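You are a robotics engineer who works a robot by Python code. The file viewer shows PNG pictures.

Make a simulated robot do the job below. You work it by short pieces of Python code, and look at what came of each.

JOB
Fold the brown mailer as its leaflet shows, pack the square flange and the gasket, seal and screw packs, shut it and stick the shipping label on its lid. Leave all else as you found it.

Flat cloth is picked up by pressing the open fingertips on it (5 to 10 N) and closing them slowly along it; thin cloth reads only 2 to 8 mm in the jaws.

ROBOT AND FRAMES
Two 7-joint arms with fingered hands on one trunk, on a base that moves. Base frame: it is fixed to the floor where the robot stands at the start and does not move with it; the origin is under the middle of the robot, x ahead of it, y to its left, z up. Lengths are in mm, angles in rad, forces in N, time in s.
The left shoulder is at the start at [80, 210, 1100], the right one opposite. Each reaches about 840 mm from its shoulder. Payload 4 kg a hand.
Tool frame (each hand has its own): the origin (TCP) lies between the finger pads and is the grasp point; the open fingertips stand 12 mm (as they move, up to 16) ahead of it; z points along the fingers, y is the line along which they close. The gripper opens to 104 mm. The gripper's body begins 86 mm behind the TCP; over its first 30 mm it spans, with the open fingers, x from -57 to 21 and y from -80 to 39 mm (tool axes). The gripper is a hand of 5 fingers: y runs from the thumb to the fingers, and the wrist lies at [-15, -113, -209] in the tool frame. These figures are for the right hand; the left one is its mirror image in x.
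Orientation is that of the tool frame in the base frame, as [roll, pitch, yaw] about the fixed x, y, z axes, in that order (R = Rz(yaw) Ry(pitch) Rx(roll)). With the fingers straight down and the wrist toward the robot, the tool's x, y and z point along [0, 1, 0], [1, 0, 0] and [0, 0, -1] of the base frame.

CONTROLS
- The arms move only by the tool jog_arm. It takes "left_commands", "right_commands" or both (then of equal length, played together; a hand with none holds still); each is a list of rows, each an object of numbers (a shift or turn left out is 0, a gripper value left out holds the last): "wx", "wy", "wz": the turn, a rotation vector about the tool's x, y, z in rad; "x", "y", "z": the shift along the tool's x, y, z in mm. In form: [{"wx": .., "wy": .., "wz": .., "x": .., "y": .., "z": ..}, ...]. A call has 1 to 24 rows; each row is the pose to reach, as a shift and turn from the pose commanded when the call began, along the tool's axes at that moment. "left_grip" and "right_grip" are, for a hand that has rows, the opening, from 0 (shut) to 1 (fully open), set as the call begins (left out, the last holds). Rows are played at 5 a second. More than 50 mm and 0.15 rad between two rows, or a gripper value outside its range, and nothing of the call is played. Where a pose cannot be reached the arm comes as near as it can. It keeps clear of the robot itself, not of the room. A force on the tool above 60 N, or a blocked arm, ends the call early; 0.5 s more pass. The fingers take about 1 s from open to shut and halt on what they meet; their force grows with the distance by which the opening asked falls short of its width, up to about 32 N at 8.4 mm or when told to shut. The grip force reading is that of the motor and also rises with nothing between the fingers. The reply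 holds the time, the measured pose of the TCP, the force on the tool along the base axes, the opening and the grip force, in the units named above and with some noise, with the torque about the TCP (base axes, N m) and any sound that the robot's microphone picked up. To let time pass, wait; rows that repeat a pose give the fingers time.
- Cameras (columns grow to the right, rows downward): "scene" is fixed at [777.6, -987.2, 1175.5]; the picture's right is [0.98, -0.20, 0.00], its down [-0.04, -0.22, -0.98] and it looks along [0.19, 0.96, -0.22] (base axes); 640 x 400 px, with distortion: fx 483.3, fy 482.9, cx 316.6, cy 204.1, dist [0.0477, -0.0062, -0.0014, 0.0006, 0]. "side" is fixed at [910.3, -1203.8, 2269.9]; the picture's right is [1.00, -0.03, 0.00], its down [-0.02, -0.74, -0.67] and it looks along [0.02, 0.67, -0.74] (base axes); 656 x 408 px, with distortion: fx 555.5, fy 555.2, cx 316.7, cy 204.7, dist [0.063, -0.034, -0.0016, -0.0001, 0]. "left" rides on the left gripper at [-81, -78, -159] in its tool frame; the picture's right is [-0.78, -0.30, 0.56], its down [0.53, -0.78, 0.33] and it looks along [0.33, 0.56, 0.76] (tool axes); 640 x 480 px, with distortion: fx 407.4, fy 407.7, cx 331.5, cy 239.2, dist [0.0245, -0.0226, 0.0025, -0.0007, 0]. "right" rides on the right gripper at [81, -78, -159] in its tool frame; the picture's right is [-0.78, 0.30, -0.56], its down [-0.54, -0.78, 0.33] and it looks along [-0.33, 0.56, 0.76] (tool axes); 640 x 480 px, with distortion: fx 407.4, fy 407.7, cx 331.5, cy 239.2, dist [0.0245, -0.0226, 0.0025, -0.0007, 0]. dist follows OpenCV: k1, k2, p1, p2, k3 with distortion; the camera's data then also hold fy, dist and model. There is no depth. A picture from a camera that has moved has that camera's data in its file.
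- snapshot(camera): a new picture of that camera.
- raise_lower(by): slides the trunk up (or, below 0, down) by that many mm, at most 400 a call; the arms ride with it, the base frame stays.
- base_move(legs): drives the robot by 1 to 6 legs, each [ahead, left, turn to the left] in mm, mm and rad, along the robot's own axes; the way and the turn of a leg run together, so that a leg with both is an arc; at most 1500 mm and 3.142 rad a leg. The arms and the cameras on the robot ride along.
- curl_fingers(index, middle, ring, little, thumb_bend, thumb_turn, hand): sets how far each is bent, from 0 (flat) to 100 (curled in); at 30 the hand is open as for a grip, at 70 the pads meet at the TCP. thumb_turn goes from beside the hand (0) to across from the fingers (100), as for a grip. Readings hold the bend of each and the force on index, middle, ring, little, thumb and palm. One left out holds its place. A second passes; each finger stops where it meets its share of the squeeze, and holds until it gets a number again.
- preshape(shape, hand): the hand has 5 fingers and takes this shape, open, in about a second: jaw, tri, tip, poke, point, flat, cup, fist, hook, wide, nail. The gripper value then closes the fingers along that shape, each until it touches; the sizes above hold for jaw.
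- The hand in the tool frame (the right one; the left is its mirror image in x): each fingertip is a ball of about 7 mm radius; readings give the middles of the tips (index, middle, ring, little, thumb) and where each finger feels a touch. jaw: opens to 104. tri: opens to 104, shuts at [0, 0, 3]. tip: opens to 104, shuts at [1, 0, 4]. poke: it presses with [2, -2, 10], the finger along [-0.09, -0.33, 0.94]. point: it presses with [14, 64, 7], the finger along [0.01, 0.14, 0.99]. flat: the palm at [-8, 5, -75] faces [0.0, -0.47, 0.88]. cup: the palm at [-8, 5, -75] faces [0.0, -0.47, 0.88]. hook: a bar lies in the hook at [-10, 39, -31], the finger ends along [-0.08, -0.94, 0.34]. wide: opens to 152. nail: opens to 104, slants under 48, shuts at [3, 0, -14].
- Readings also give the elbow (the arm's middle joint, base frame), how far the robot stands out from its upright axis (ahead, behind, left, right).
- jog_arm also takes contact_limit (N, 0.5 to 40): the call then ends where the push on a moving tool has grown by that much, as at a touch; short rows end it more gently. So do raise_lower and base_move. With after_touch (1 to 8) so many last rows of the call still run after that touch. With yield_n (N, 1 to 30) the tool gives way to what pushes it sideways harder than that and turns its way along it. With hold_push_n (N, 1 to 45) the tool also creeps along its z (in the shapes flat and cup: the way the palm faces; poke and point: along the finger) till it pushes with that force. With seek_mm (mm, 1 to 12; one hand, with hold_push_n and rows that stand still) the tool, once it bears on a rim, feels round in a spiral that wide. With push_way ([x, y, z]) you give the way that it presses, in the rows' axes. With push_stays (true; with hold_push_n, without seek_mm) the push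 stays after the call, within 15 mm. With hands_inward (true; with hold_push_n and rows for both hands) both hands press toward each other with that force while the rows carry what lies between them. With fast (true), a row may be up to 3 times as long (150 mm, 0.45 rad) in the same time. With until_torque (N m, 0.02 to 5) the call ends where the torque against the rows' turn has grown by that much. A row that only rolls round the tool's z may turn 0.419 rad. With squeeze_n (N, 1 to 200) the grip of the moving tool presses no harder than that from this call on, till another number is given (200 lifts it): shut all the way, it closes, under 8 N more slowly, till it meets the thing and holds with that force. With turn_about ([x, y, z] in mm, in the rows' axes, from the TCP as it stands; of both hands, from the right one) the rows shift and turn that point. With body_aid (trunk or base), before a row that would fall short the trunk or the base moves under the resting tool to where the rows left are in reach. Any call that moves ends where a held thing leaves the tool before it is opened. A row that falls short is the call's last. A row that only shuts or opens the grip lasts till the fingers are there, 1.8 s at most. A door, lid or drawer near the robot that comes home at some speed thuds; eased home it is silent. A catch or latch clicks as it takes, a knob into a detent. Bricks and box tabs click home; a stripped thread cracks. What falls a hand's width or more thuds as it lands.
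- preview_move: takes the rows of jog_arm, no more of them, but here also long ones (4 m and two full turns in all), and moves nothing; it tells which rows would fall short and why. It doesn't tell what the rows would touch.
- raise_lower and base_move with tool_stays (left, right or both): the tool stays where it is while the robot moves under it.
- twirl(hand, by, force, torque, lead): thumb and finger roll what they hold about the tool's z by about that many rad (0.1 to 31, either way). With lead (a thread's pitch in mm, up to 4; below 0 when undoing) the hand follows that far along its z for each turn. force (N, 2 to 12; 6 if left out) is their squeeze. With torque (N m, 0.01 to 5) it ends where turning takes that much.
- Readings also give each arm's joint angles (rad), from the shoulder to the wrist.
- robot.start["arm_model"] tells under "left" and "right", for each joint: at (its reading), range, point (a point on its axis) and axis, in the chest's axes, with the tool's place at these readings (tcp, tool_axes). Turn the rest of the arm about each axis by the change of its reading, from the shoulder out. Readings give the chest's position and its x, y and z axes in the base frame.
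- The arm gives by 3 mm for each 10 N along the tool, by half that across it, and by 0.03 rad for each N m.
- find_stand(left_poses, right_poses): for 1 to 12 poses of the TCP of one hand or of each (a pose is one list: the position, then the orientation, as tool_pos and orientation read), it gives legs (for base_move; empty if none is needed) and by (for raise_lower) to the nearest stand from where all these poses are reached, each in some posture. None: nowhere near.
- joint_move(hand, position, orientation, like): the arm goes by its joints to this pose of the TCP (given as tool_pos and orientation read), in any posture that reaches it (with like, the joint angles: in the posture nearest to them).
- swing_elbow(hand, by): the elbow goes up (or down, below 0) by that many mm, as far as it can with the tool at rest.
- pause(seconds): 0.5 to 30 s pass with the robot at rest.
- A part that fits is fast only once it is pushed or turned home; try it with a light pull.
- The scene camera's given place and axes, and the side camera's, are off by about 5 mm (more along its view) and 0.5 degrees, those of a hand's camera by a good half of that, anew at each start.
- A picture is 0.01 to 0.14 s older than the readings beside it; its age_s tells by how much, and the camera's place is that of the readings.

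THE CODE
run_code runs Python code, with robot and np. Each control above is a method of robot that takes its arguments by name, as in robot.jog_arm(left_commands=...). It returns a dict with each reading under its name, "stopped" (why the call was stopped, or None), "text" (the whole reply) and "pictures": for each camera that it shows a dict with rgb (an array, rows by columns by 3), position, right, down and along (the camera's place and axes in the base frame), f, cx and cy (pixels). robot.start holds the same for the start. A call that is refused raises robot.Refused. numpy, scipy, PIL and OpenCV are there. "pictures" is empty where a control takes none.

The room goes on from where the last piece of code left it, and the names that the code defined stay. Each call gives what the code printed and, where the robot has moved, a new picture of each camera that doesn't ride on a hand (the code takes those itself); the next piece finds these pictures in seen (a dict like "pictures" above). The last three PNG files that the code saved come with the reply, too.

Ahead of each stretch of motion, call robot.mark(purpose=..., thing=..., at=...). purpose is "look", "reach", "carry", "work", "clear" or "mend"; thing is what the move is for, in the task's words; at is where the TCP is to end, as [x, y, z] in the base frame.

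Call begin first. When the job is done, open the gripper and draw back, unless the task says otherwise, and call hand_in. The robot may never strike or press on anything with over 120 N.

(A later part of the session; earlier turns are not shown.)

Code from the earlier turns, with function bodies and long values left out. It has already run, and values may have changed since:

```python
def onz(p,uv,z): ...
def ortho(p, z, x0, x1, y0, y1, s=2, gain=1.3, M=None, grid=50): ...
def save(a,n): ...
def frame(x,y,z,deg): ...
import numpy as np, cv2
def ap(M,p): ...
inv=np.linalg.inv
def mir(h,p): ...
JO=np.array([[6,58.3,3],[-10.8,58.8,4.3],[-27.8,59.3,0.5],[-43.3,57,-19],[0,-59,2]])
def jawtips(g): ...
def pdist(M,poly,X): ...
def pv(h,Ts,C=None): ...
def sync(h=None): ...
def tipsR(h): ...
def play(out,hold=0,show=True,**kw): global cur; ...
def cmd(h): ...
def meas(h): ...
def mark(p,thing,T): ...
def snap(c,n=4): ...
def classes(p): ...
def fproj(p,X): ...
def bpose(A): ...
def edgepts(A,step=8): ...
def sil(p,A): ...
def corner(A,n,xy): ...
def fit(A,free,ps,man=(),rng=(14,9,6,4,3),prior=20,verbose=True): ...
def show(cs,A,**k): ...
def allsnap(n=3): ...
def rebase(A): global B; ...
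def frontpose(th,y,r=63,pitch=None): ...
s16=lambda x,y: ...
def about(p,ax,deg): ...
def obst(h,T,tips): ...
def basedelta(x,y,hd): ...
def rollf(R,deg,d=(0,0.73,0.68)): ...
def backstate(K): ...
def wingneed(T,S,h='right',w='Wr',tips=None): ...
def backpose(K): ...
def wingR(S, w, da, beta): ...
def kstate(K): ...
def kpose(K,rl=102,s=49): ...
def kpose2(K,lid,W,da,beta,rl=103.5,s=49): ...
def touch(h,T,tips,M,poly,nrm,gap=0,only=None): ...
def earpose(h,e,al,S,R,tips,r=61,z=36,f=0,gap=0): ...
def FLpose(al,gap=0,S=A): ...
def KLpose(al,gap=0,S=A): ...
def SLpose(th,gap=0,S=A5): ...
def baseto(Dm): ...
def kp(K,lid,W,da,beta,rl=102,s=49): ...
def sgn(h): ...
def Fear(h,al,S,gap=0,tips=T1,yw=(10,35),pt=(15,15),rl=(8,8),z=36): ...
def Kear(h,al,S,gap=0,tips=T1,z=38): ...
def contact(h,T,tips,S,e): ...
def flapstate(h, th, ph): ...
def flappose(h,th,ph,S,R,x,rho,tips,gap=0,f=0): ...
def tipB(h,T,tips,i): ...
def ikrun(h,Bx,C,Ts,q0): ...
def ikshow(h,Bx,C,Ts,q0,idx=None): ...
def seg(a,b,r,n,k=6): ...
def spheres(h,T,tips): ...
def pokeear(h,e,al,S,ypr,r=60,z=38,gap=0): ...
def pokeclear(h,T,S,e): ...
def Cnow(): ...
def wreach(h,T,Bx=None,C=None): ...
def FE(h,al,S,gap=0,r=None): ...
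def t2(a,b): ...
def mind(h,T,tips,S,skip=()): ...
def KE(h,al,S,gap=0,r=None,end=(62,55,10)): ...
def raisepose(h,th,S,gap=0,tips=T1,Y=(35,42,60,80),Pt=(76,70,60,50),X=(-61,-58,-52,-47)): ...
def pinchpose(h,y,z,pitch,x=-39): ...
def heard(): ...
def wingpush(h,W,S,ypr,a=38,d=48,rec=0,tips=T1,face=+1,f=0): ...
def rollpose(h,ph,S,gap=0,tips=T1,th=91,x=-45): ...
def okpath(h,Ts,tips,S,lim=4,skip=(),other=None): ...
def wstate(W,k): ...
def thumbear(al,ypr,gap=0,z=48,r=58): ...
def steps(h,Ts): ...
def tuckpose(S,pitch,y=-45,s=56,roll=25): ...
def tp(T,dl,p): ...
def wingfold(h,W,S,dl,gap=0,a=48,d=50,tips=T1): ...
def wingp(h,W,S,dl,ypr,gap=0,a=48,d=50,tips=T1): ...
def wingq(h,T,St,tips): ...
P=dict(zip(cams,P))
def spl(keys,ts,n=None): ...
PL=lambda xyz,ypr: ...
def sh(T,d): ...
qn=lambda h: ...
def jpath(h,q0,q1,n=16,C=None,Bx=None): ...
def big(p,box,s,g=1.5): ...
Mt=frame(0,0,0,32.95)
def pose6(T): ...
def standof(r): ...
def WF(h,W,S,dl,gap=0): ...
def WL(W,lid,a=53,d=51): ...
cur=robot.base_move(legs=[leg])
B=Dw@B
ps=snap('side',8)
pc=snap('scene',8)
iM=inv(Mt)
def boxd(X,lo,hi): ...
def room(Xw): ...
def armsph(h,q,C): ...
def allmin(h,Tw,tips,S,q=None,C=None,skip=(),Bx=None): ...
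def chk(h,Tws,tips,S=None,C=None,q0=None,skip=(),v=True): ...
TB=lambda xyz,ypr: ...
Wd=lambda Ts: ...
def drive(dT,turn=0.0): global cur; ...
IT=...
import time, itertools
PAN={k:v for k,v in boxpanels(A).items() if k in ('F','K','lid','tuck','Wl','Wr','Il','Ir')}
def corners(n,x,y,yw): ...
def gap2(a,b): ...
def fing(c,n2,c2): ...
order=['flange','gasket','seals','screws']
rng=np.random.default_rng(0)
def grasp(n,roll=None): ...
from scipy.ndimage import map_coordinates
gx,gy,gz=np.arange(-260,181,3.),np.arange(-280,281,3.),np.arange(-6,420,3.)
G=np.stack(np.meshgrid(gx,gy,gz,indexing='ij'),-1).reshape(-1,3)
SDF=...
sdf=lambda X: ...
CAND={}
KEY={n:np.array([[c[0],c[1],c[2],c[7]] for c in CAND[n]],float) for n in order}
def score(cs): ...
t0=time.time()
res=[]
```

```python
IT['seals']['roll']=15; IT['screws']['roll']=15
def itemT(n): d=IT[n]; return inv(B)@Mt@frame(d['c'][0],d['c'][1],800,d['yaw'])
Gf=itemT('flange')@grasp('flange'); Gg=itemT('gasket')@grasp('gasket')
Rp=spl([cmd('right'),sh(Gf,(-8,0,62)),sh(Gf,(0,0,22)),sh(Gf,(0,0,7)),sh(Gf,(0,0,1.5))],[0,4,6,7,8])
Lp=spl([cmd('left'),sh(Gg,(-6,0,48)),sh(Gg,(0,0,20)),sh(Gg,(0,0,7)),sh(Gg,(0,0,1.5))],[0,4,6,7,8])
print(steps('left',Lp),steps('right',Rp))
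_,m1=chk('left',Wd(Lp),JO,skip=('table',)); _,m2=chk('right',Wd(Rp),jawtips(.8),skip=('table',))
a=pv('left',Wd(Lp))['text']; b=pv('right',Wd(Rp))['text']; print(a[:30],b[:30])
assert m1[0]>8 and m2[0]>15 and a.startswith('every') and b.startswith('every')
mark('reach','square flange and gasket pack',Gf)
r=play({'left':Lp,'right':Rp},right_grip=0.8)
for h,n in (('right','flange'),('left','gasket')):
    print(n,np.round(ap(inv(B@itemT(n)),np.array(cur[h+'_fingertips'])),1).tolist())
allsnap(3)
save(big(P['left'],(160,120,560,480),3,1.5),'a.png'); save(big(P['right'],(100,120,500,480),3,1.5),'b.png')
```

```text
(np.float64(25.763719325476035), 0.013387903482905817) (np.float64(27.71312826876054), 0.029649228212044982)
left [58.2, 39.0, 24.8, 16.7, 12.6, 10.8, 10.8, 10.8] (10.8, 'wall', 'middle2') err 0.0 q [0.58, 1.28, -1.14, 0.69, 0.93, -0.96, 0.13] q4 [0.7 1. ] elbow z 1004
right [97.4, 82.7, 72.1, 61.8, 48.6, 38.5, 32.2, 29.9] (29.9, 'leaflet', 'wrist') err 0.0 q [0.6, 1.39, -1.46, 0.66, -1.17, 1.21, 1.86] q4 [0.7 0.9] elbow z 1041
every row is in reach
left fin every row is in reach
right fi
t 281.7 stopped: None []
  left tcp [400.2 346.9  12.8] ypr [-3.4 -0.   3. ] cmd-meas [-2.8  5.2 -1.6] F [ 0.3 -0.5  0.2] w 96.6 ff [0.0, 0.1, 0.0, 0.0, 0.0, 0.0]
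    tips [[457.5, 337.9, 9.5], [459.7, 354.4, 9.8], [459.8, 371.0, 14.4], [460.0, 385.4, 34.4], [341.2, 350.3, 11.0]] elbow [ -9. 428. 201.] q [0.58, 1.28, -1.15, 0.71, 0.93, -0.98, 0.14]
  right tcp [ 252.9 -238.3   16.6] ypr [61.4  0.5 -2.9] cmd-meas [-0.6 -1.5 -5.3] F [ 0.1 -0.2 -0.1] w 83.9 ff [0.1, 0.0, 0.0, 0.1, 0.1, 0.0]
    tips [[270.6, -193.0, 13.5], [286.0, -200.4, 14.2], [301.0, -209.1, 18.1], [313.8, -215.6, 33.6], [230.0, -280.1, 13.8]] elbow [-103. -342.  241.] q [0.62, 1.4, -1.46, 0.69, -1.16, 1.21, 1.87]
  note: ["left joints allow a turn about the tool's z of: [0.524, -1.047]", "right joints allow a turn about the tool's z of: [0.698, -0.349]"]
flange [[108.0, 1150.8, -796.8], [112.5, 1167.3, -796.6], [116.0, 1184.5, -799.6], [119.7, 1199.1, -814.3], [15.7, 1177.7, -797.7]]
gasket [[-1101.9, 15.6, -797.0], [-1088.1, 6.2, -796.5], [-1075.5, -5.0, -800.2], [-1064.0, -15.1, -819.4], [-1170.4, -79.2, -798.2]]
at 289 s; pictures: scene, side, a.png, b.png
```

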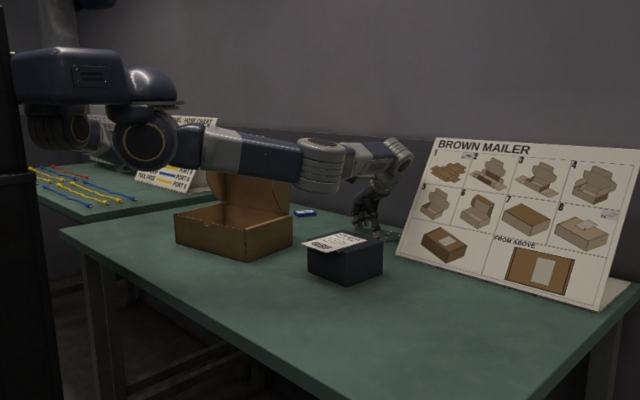

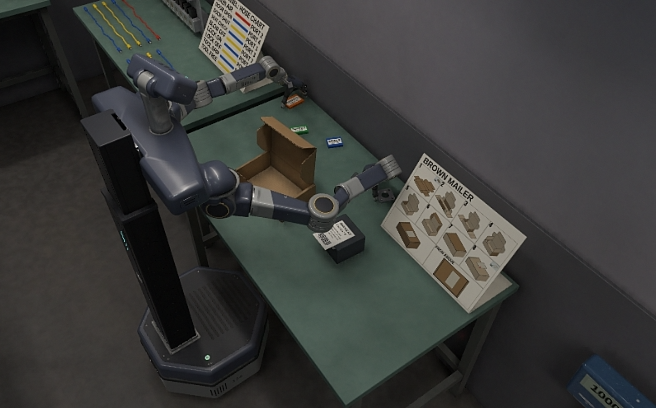

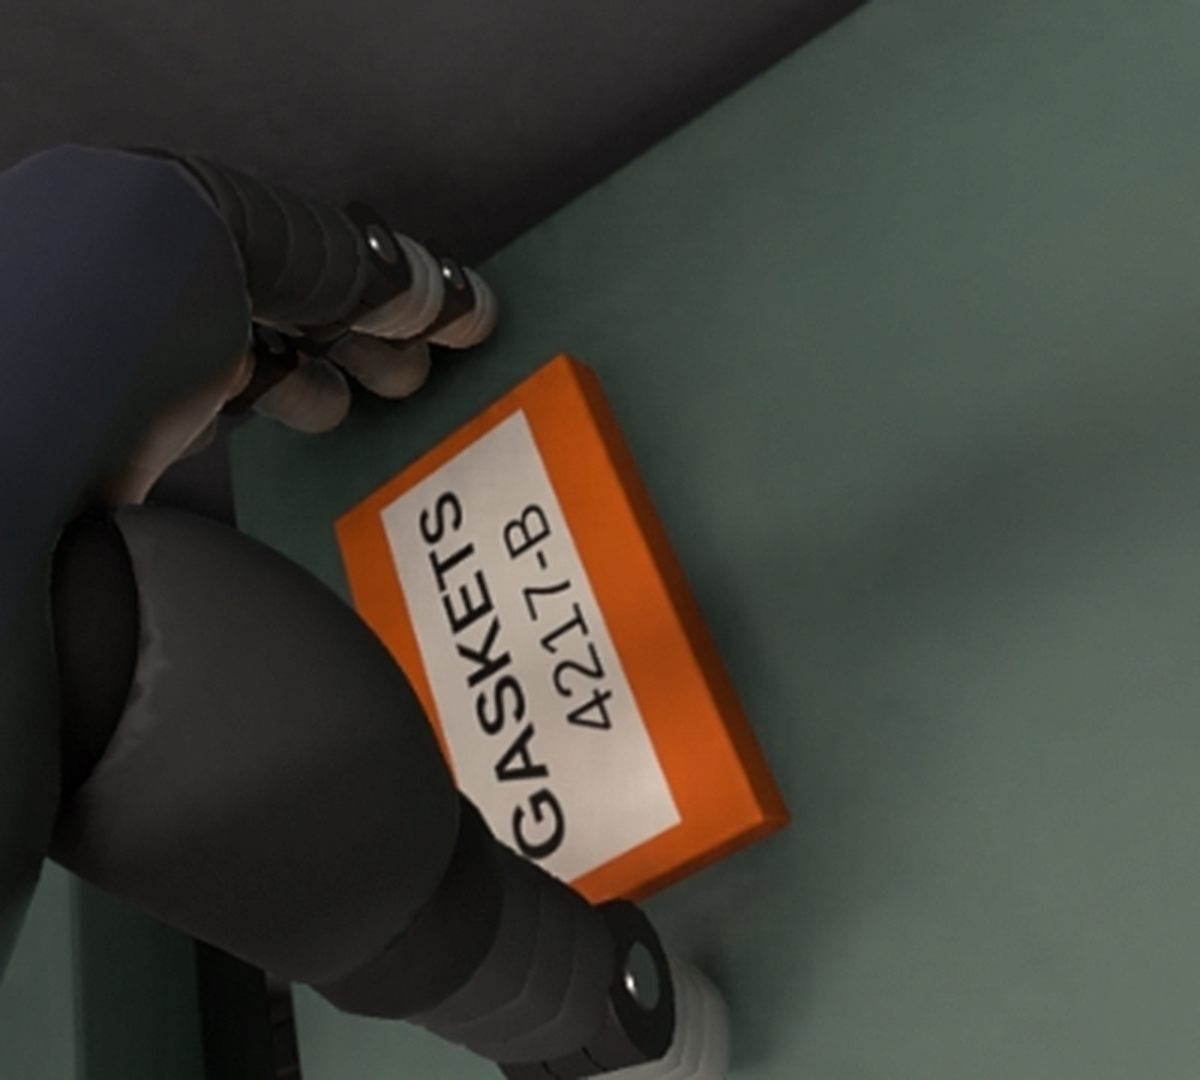

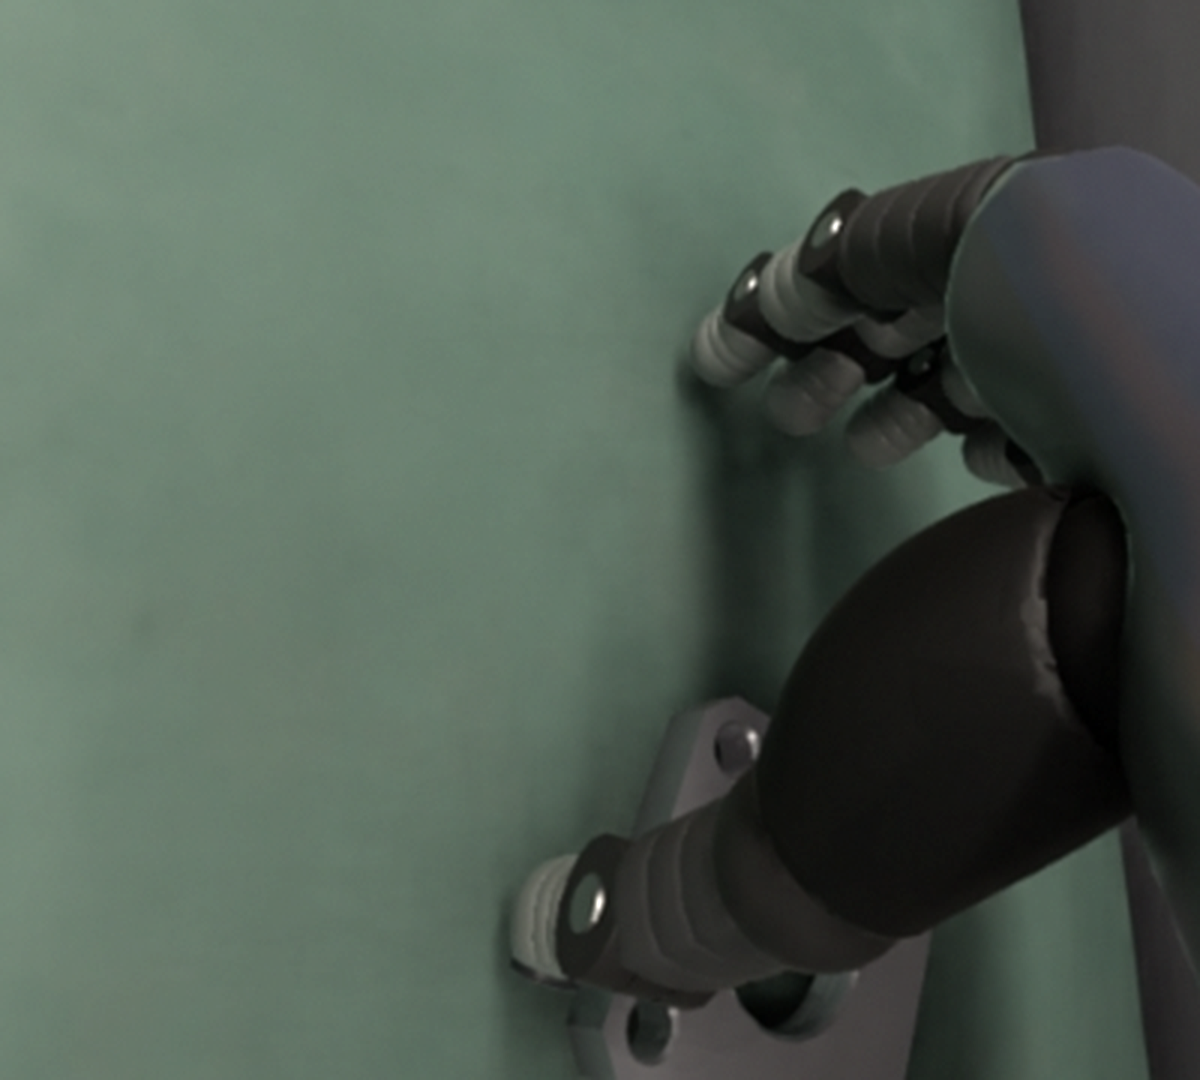

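```python
print(r['text'][:900])
save(ortho(P['right'],808,1020,1160,-580,-420,s=6,gain=1.5,M=Mt,grid=10),'a.png')
save(np.hstack([big(ps,(350,165,410,215),10,1.8),big(P['side'],(350,165,410,215),10,1.8)]),'b.png')
save(np.hstack([big(pc,(340,200,410,255),9,2.0),big(P['scene'],(340,200,410,255),9,2.0)]),'c.png')
print(np.round(ap(iM@B@meas('right'),tipsR('right')),1).tolist())
print(np.round(ap(iM,np.array(P['right']['position'])),1))
```

```text
time_s: 281.7
left_tool_pos: [871.9, 729.4, 814.3]
left_orientation: [-3.141, -0.052, 2.237]
left_force: [0.6, -0.2, 0.2]
left_torque: [-0.01, -0.02, -0.02]
left_grip_width: 96.6
left_grip_force: 0.1
left_shape: jaw
left_bend: [30.0, 30.0, 30.0, 30.0, 34.0, 97.0]
left_finger forces: [0.0, 0.1, 0.0, 0.0, 0.0, 0.0]
left_fingertips: [[-5.8, 57.7, 3.0], [10.8, 59.0, 3.5], [27.6, 58.1, -0.2], [43.0, 57.4, -19.4], [-0.1, -59.1, 1.8]]
left_joint angles: [0.578, 1.285, -1.148, 0.709, 0.929, -0.976, 0.143]
left_elbow: [512.3, 518.7, 1002.9]
right_tool_pos: [1149.6, 193.7, 818.1]
right_orientation: [3.132, 0.051, -2.917]
right_force: [0.2, -0.1, -0.1]
right_torque: [0.01, 0.01, 0.01]
right_grip_width: 83.9
right_grip_force: 0.0
right_shape: jaw
right_bend: [38.0, 38.0, 38.0, 38.0, 38.0, 98.0]
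right_finger forces: [0.1, 0.0, 0.0, 0.1, 0.1, 0.0]
right_fingertips: [[6.3, 48.2, 3.2], [-10.8, 49.1, 3.4
[[1080.8, -415.3, 815.0], [1097.2, -420.3, 815.7], [1113.3, -426.7, 819.6], [1126.9, -431.3, 835.1], [1053.7, -507.5, 815.3]]
[ 955.6 -504.7  975.8]
at 289 s; pictures: a.png, b.png, c.png
```

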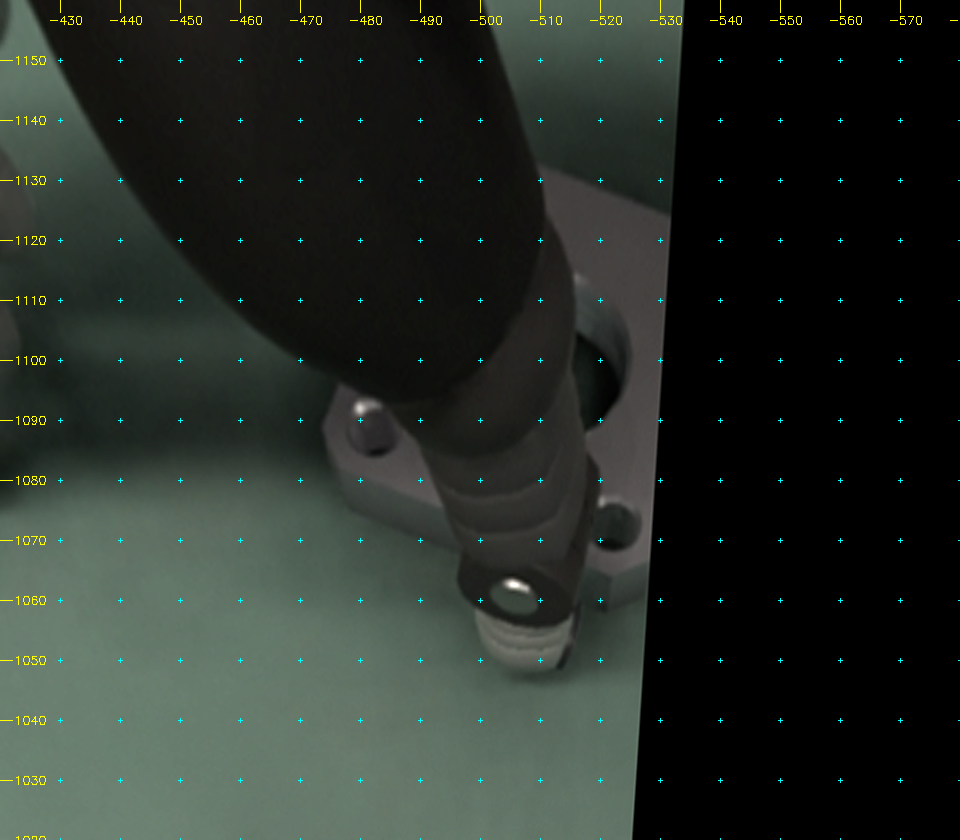

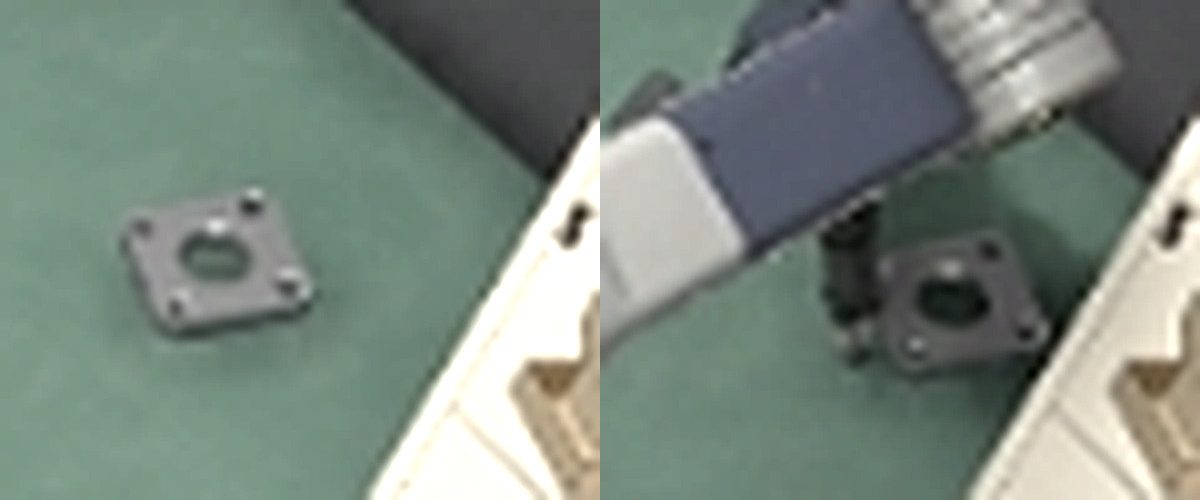

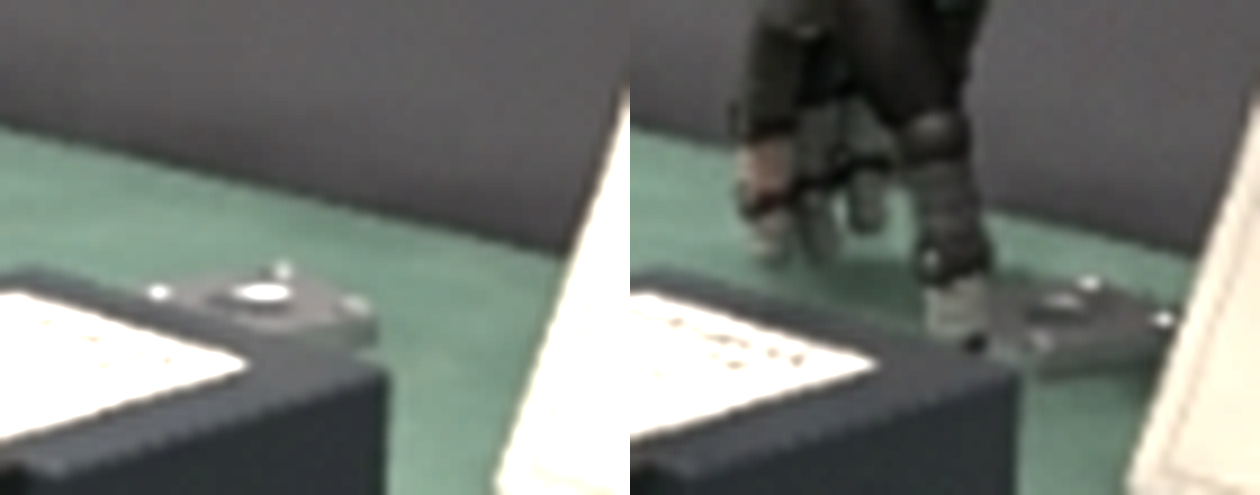

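```python
print(r['text'][900:])
a1={c:robot.snapshot(camera=c)['pictures'][c] for c in ('right','side','left')}
time.sleep(3)
a2={c:robot.snapshot(camera=c)['pictures'][c] for c in ('right','side','left')}
import cv2
out=[]
for c in ('right','side','left'):
    d=np.abs(cv2.GaussianBlur(a2[c]['rgb'].astype(np.float32),(0,0),1.2)-cv2.GaussianBlur(P[c]['rgb'].astype(np.float32),(0,0),1.2)).max(2)
    print(c,d.max(),np.unravel_index(d.argmax(),d.shape),np.round(a2[c]['position'],1),np.round(P[c]['position'],1))
    out.append(np.clip(d*12,0,255).astype(np.uint8)[:400,:640])
save(np.dstack([np.vstack(out)]*3),'a.png')
```

```text
], [-28.3, 48.7, 0.4], [-43.4, 49.2, -14.3], [0.1, -47.7, 2.3]]
right_joint angles: [0.62, 1.4, -1.459, 0.691, -1.161, 1.211, 1.873]
right_elbow: [952.1, -119.8, 1042.8]
left joints allow a turn about the tool's z of: [0.524, -1.047]
right joints allow a turn about the tool's z of: [0.698, -0.349]
trunk travel left (down, up): [-472.0, 368.0]
robot x, y, heading: [471.6, 31.5, 0.604]
stands out: [800.0, 270.0, 455.0, 465.0]
chest position: [476.3, 32.8, 1095.2]
chest axes: [[0.8229, 0.5682, -0.0035], [-0.5682, 0.8229, 0.0], [0.0029, 0.002, 1.0]]
right 4.01622 (np.int64(4), np.int64(384)) [1078.8   97.8  972.1] [1076.4   96.3  975.8]
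side 1.9274445 (np.int64(59), np.int64(273)) [  910.3 -1203.8  2269.9] [  910.7 -1206.   2271.3]
left 7.384018 (np.int64(355), np.int64(318)) [864.5 611.1 968.9] [865.5 613.2 966.1]
at 295 s; pictures: a.png
```

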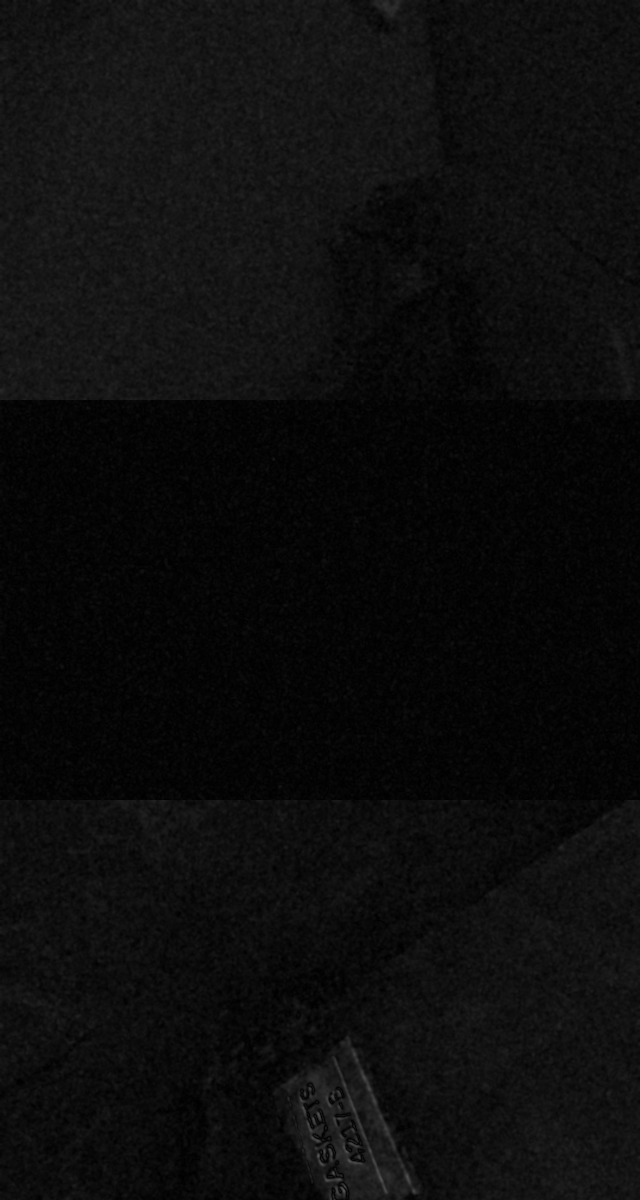

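```python
sync()
o=lambda p,uv,z: np.round(ap(iM,np.array(onz(p,uv,z))),1)
print(o(ps,(350+21.5-.5,165+25.5-.5),809),o(P['side'],(350+35.2-.5,165+29.7-.5),809))
save(ortho(P['left'],810,1050,1190,70,210,s=6,gain=1.5,M=Mt,grid=10),'a.png')
print(np.round(ap(iM@B@meas('left'),np.array(cur['left_fingertips'])),1).tolist())
IT['flange'].update(c=(1099,-510),H=9)
for yw,rl in ((67.6,-3),(67.6,-12),(67.6,-15),(62,-10),(62,-13),(58,-10)):
    IT['flange'].update(yaw=yw,roll=rl); Gf=itemT('flange')@grasp('flange')
    print(yw,rl,np.round(ap(grasp('flange'),jawtips(.56))[:,2],1),end=' ')
    chk('right',Wd([sh(Gf,(0,0,20)),Gf]),jawtips(.8),skip=('table',))
```

```text
[1073.1 -463.1  809. ] [1101.  -507.7  809. ]
[[1186.3, 137.5, 811.0], [1186.1, 154.1, 811.3], [1183.7, 170.6, 815.9], [1181.7, 184.8, 835.9], [1069.5, 132.5, 812.5]]
67.6 -3 [ 7.5  7.7 12.4 29.4  8.8] right [1.8, -4.6] (-4.6, 'leaflet', 'flange') err 0.0 q [0.48, 1.42, -1.42, 0.29, -1.12, 1.31, 1.66] q4 [0.3 0.3] elbow z 1047
67.6 -12 [ 7.5 10.3 17.5 36.6  9.7] right [21.6, 16.0] (16.0, 'leaflet', 'flange') err 0.0 q [0.66, 1.38, -1.45, 0.65, -1.2, 1.1, 1.75] q4 [0.7 0.7] elbow z 1038
67.6 -15 [ 7.5 11.2 19.2 38.8 10. ] right [27.5, 21.9] (21.9, 'leaflet', 'flange') err 0.0 q [0.7, 1.38, -1.47, 0.74, -1.23, 1.04, 1.77] q4 [0.7 0.8] elbow z 1036
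62 -10 [ 7.5  9.7 16.4 35.   9.5] right [23.8, 18.5] (18.5, 'leaflet', 'flange') err 0.0 q [0.67, 1.39, -1.48, 0.68, -1.22, 1.07, 1.88] q4 [0.7 0.7] elbow z 1040
62 -13 [ 7.5 10.6 18.1 37.3  9.8] right [30.2, 24.8] (24.8, 'leaflet', 'flange') err 0.0 q [0.7, 1.39, -1.49, 0.76, -1.25, 1.0, 1.9] q4 [0.8 0.8] elbow z 1039
58 -10 [ 7.5  9.7 16.4 35.   9.5] right [28.4, 23.2] (23.2, 'leaflet', 'flange') err 0.0 q [0.69, 1.39, -1.5, 0.74, -1.25, 1.01, 1.99] q4 [0.7 0.8] elbow z 1042
at 295 s; pictures: a.png
```

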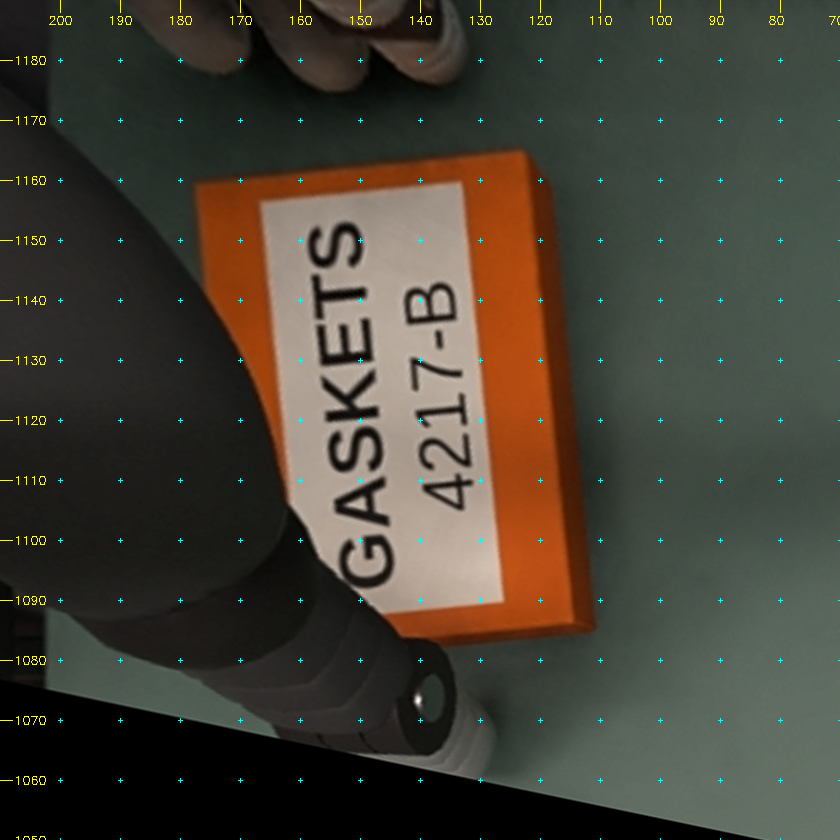

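```python
IT['flange'].update(c=(1099.5,-510),yaw=63.5,roll=-12); Gf=itemT('flange')@grasp('flange')
IT['gasket'].update(c=(1123,146)); Gg=itemT('gasket')@grasp('gasket'); Gg=sh(Gg,(0,-2,0.3))
c0=cmd('right'); mid=spl([c0,Gf],[0,10])
Rp=spl([c0,sh(mid[0],(0,0,13)),sh(mid[5],(0,0,24)),sh(Gf,(0,0,15)),sh(Gf,(0,0,5)),sh(Gf,(0,0,0.3))],[0,1,3,5,6,7])
Lp=spl([cmd('left'),Gg,Gg],[0,3,7])
print(steps('right',Rp),steps('left',Lp))
_,m2=chk('right',Wd(Rp),jawtips(.8),skip=('table',))
Fi=inv(B)@Mt@frame(1099.5,-510,800,67.6)
print([round(float((boxd(ap(inv(Fi)@T,jawtips(.8)),(-29,-29,0),(29,29,9))-7).min()),1) for T in Rp])
b=pv('right',Wd(Rp))['text']; assert m2[0]>15 and b.startswith('every')
mark('mend','square flange',Gf)
r=play({'left':Lp,'right':Rp})
for h,n,M in (('right','flange',Fi),('left','gasket',itemT('gasket'))):
    print(n,np.round(ap(inv(M)@meas(h),np.array(cur[h+'_fingertips'])),1).tolist())
P['right']=snap('right',2)
save(big(P['right'],(100,120,500,480),3,1.5),'b.png'); save(ortho(P['right'],809,1030,1170,-580,-440,s=6,gain=1.5,M=Mt,grid=10),'a.png')
```

```text
(np.float64(14.630475864164946), 0.048731496982452126) (np.float64(3.02080248461728), 0.0027879679119684722)
right [36.1, 39.7, 37.7, 29.0, 24.7, 22.0, 20.8] (20.8, 'leaflet', 'flange') err 0.0 q [0.68, 1.39, -1.48, 0.71, -1.23, 1.05, 1.86] q4 [0.7 0.7] elbow z 1039
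[14.6, 17.8, 21.1, 20.8, 16.9, 12.7, 11.8]
t 299.8 stopped: None []
  left tcp [395.  351.9  10.2] ypr [-2.9  0.1  2.9] cmd-meas [ 0.9 -1.1 -0.2] F [0.3 0.2 0.8] w 95.7 ff [0.0, 1.2, 0.1, 0.1, 0.0, 0.0]
    tips [[452.4, 343.4, 7.1], [454.2, 360.1, 6.7], [454.4, 376.5, 12.0], [454.4, 390.9, 31.9], [336.0, 354.8, 8.2]] elbow [-13. 434. 199.] q [0.6, 1.27, -1.15, 0.74, 0.91, -0.98, 0.16]
  right tcp [ 272.7 -285.7   11.1] ypr [ 54.8   0.5 -12. ] cmd-meas [-0.2 -1.9 -0.2] F [-0.9 -1.   3.6] w 83.8 ff [2.9, 0.1, 0.0, 0.1, 0.0, 0.0]
    tips [[295.9, -243.1, 7.1], [310.1, -252.1, 10.4], [323.4, -261.9, 17.0], [333.1, -268.4, 34.5], [245.5, -324.9, 8.4]] elbow [-117. -360.  237.] q [0.7, 1.39, -1.48, 0.74, -1.23, 1.04, 1.86]
  note: ["left joints allow a turn about the tool's z of: [0.698, -1.222]", "right joints allow a turn about the tool's z of: [0.524, -0.349]"]
flange [[50.5, 5.8, 8.6], [50.1, -11.0, 11.9], [48.5, -27.4, 18.5], [48.0, -39.1, 36.0], [-45.6, 6.9, 9.9]]
gasket [[56.8, -9.5, 8.6], [57.8, 7.3, 8.2], [57.2, 23.7, 13.5], [56.4, 38.1, 33.4], [-60.0, -4.0, 9.7]]
at 301 s; pictures: scene, side, b.png, a.png
```

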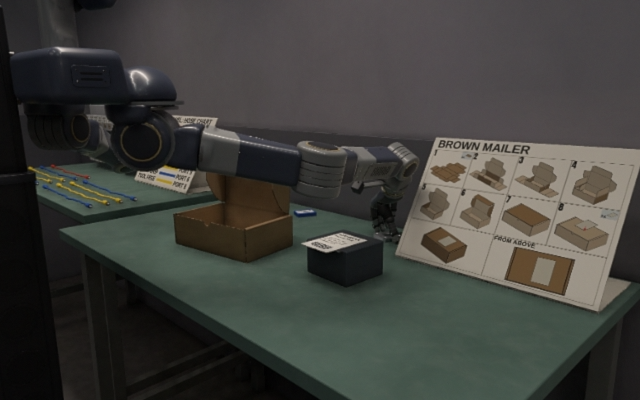

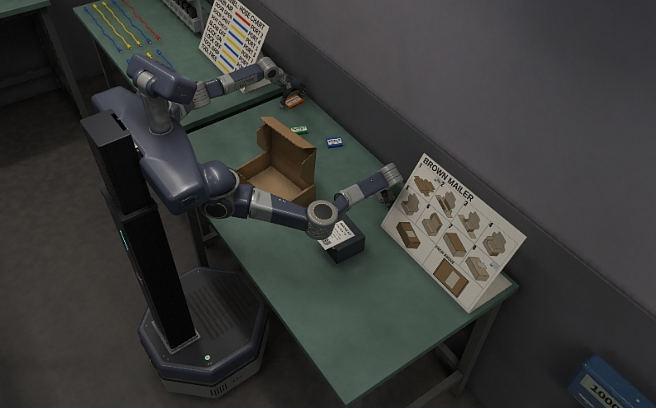

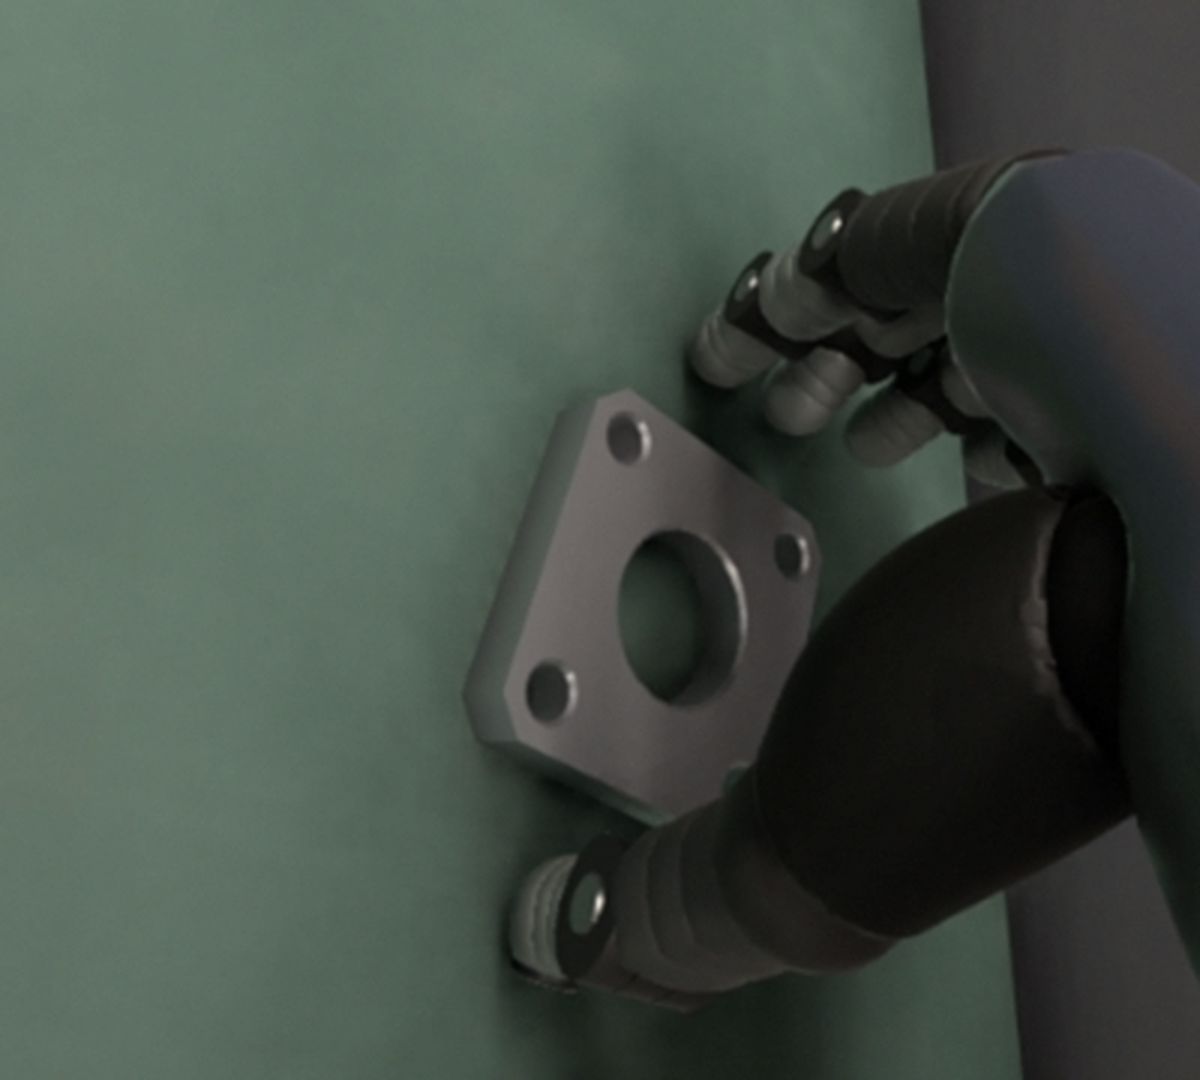

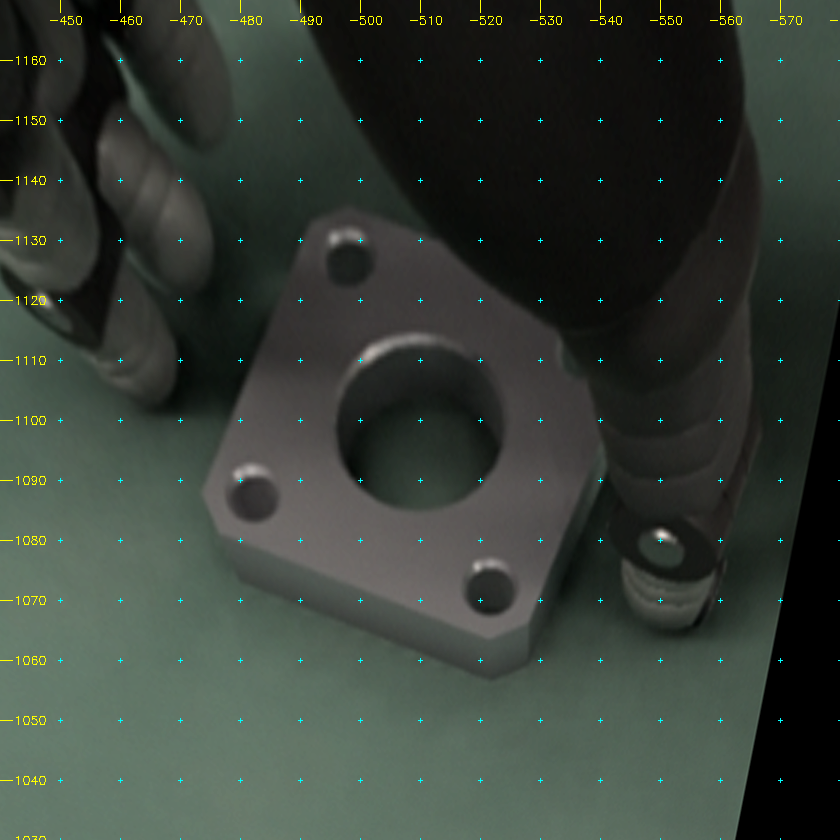

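```python
mark('reach','square flange and gasket pack',cmd('right'))
Lp=[sh(cmd('left'),(0,0,0.4))]*4; Rp=[sh(cmd('right'),(0,0,0.8))]*4
r=play({'left':Lp,'right':Rp},left_grip=0,right_grip=0,squeeze_n=16)
print(cur['left_grip_force'],cur['right_grip_force'])
for h,n,M in (('right','flange',Fi),('left','gasket',itemT('gasket'))):
    print(n,np.round(ap(inv(M)@meas(h),np.array(cur[h+'_fingertips'])),1).tolist())
P['right']=snap('right',2); P['left']=snap('left',2)
save(np.hstack([big(P['left'],(200,160,520,480),2,1.5),big(P['right'],(140,160,460,480),2,1.5)]),'a.png')
save(np.hstack([ortho(P['left'],811,1050,1190,70,210,s=4.5,gain=1.5,M=Mt,grid=10),ortho(P['right'],809.5,1030,1170,-580,-440,s=4.5,gain=1.5,M=Mt,grid=10)]),'b.png')
```

```text
t 304.5 stopped: None []
  left tcp [396.  352.5   9.4] ypr [-2.9  0.1  2.9] cmd-meas [-0.  -1.7  1. ] F [ 0.2 -0.2  2.5] w 73.8 ff [10.3, 5.3, 1.6, 0.1, 15.8, 0.1]
    tips [[441.0, 343.7, 5.6], [442.4, 361.5, 7.4], [442.8, 378.2, 11.0], [441.6, 393.1, 25.2], [353.3, 353.2, 5.7]] elbow [-12. 431. 199.] q [0.6, 1.27, -1.15, 0.74, 0.92, -0.98, 0.16]
  right tcp [ 271.6 -285.7   11.9] ypr [ 54.8   0.5 -12. ] cmd-meas [ 0.9 -1.9 -0.2] F [0.  0.9 3.8] w 51.3 ff [11.4, 4.6, 0.0, 0.0, 13.2, 0.0]
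    tips [[285.8, -257.0, 6.6], [300.1, -266.1, 11.4], [308.4, -280.4, 17.5], [327.3, -274.4, 32.9], [250.2, -315.0, 8.8]] elbow [-121. -359.  238.] q [0.7, 1.39, -1.48, 0.74, -1.23, 1.04, 1.87]
  note: ["left joints allow a turn about the tool's z of: [0.698, -1.222]", "right joints allow a turn about the tool's z of: [0.524, -0.524]"]
15.9 16.1
flange [[33.4, 7.4, 8.1], [33.0, -9.6, 12.9], [25.0, -24.1, 19.0], [39.8, -37.2, 34.4], [-34.7, 8.0, 10.3]]
gasket [[45.4, -9.7, 7.1], [45.9, 8.1, 8.9], [45.5, 24.7, 12.5], [43.6, 39.6, 26.7], [-42.6, -4.7, 7.2]]
at 305 s; pictures: scene, side, a.png, b.png
```

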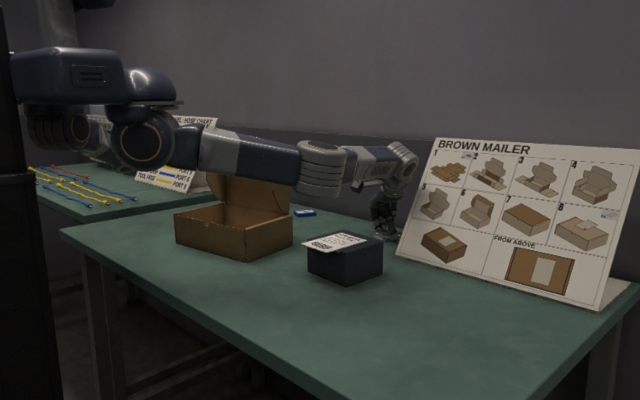

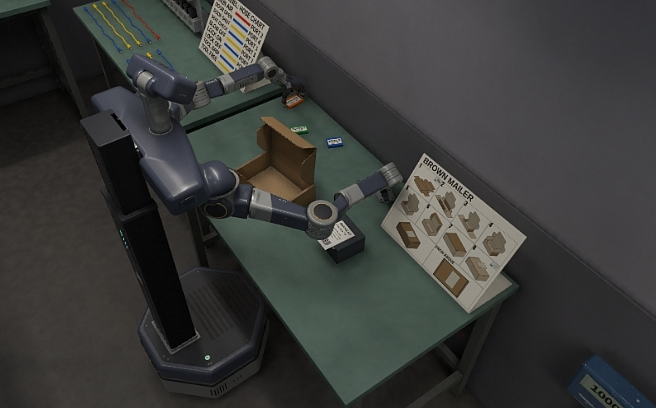

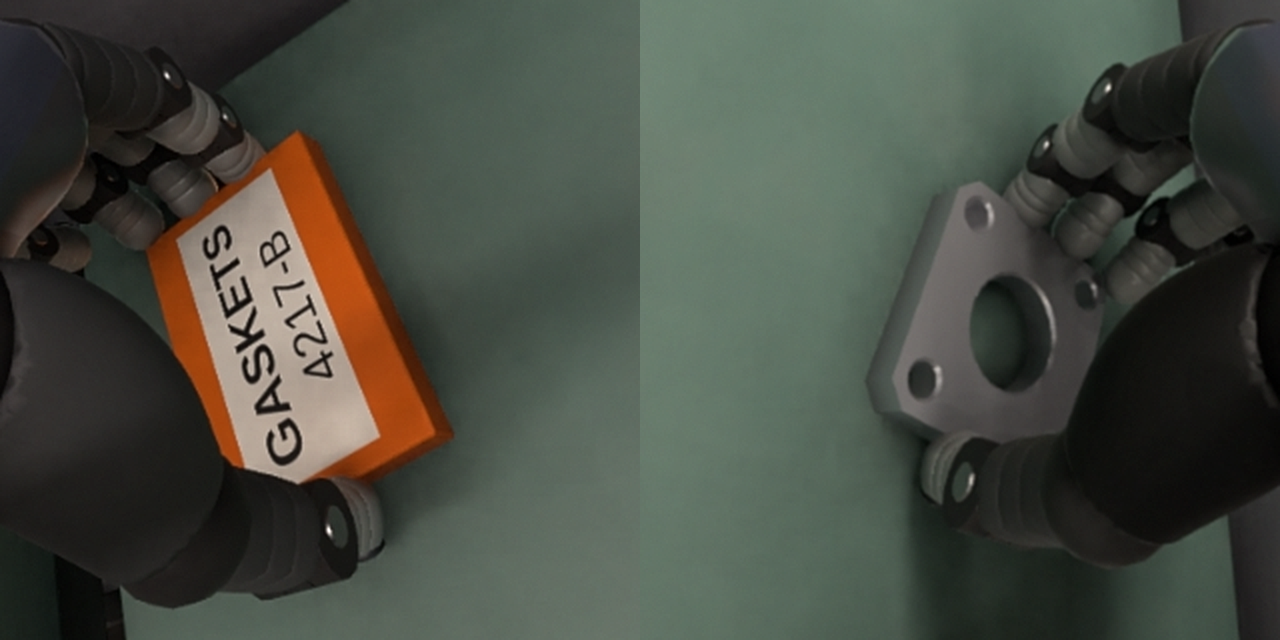

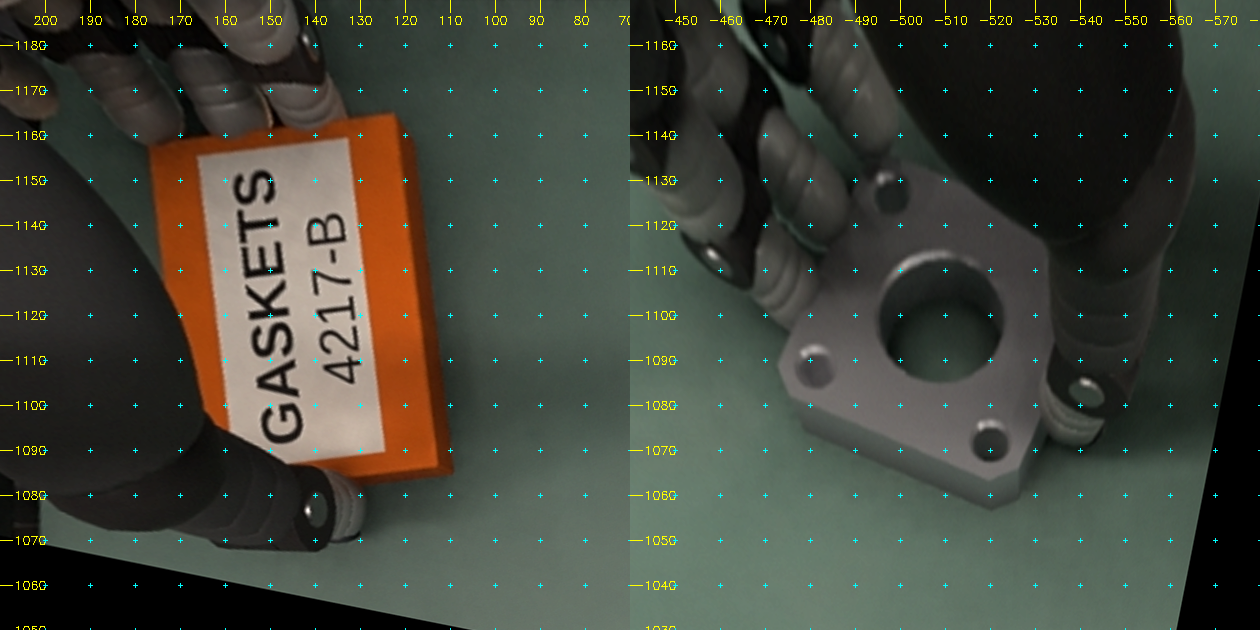

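```python
GR={'flange':inv(inv(B)@Mt@frame(1099.3,-509,801,66.5))@meas('right'),'gasket':inv(inv(B)@Mt@frame(1122.5,145,800.7,6.3))@meas('left')}
print({k:np.round(v[:3,3],1) for k,v in GR.items()})
def cands(n,Gs):
    d=IT[n]; h=d['h']; c=[]
    for rl,Gm in Gs:
      Sp,Rr,N=spheres(h,Gm,jawtips((d['L']+12)/104)); RR=np.tile(Rr,3)
      for yw in (range(30,101,5) if h=='right' else range(-100,1,10)):
        for x in range(-50,51,4):
            for y in range(-80,81,5):
                cs=corners(n,x,y,yw); m=min(103-abs(cs[:,1]).max(),cs[:,0].min()+70,73-cs[:,0].max())
                if m<0: continue
                X=ap(frame(x,y,1.5,yw),Sp); XX=np.vstack([X,X+[-min(5,max(0,x+40)),0,35],X+[-min(25,max(0,x+40)),0,75]])
                cl=(sdf(XX)-RR).min()
                if cl>=6: k=X[:,2]-Rr<16; c.append((x,y,yw,cl,cs,X[k],Rr[k],rl))
    return c
CAND['flange']=cands('flange',[(-12,GR['flange'])]); CAND['gasket']=cands('gasket',[(3,GR['gasket'])])
for n in ('seals','screws'): CAND[n]=cands(n,[(rl,grasp(n,rl)) for rl in (3,9,15,20)])
KEY={n:np.array([[c[0],c[1],c[2],c[7]] for c in CAND[n]],float) for n in order}
def search(T_,fixed={}):
    t0=time.time(); res=[]; free=[i for i,n in enumerate(order) if n not in fixed]
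    get=lambda ix:[fixed[n] if n in fixed else CAND[n][i] for n,i in zip(order,ix)]
    while time.time()-t0<T_:
        ix=[rng.integers(len(CAND[n])) for n in order]; s=score(get(ix))
        for it in range(220*len(free)):
            i=rng.choice(free); K_=KEY[order[i]]
            if it<40*len(free) or rng.random()<.1: j=rng.integers(len(K_))
            else: j=rng.choice(np.where((abs(K_-K_[ix[i]])<=[8,10,10,6]).all(1))[0])
            i2=ix[:i]+[j]+ix[i+1:]; s2=score(get(i2))
            if s2[0]>=s[0]: ix,s=i2,s2
        res.append((s,[(c[0],c[1],c[2],c[7],round(float(c[3]))) for c in get(ix)]))
    res.sort(key=lambda r:-r[0][0]); print(len(res))
    for s,c in res[:8]: print(np.round(s,1),c)
    return res
res=search(120)
```

```text
{'flange': array([ 0.5,  4.2, 12.4]), 'gasket': array([ 0.6, -2.3, 10.2])}
66
[3.3 6. ] [(-30, -55, 90, -12, 10), (-34, 45, -80, 3, 15), (30, -40, -90, 20, 11), (22, 55, -80, 20, 10)]
[3.3 6. ] [(-30, -55, 90, -12, 10), (-34, 45, -80, 3, 15), (30, -40, -90, 20, 11), (22, 55, -80, 20, 10)]
[3.3 6. ] [(-30, -55, 90, -12, 10), (-42, 45, -90, 3, 13), (30, -40, -90, 20, 11), (22, 55, -80, 20, 10)]
[3.  6.2] [(-30, -55, 90, -12, 10), (-42, 45, -90, 3, 13), (30, -40, -90, 20, 11), (18, 50, -80, 20, 15)]
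[2.8 3.9] [(-26, -55, 90, -12, 13), (-42, 45, -90, 3, 13), (34, -45, -90, 20, 7), (22, 50, -80, 20, 12)]
[2.8 3.9] [(-26, -55, 90, -12, 13), (-42, 45, -90, 3, 13), (34, -45, -90, 20, 7), (22, 50, -80, 20, 12)]
[2.8 3.9] [(-34, -60, 90, -12, 6), (-42, 40, -90, 3, 13), (22, 55, -80, 20, 12), (26, -40, -90, 20, 12)]
[2.7 3.9] [(-34, -60, 90, -12, 6), (-34, 45, -80, 3, 15), (26, -40, -90, 20, 13), (22, 55, -80, 20, 10)]
at 305 s; pictures: none, as the robot has not moved
```

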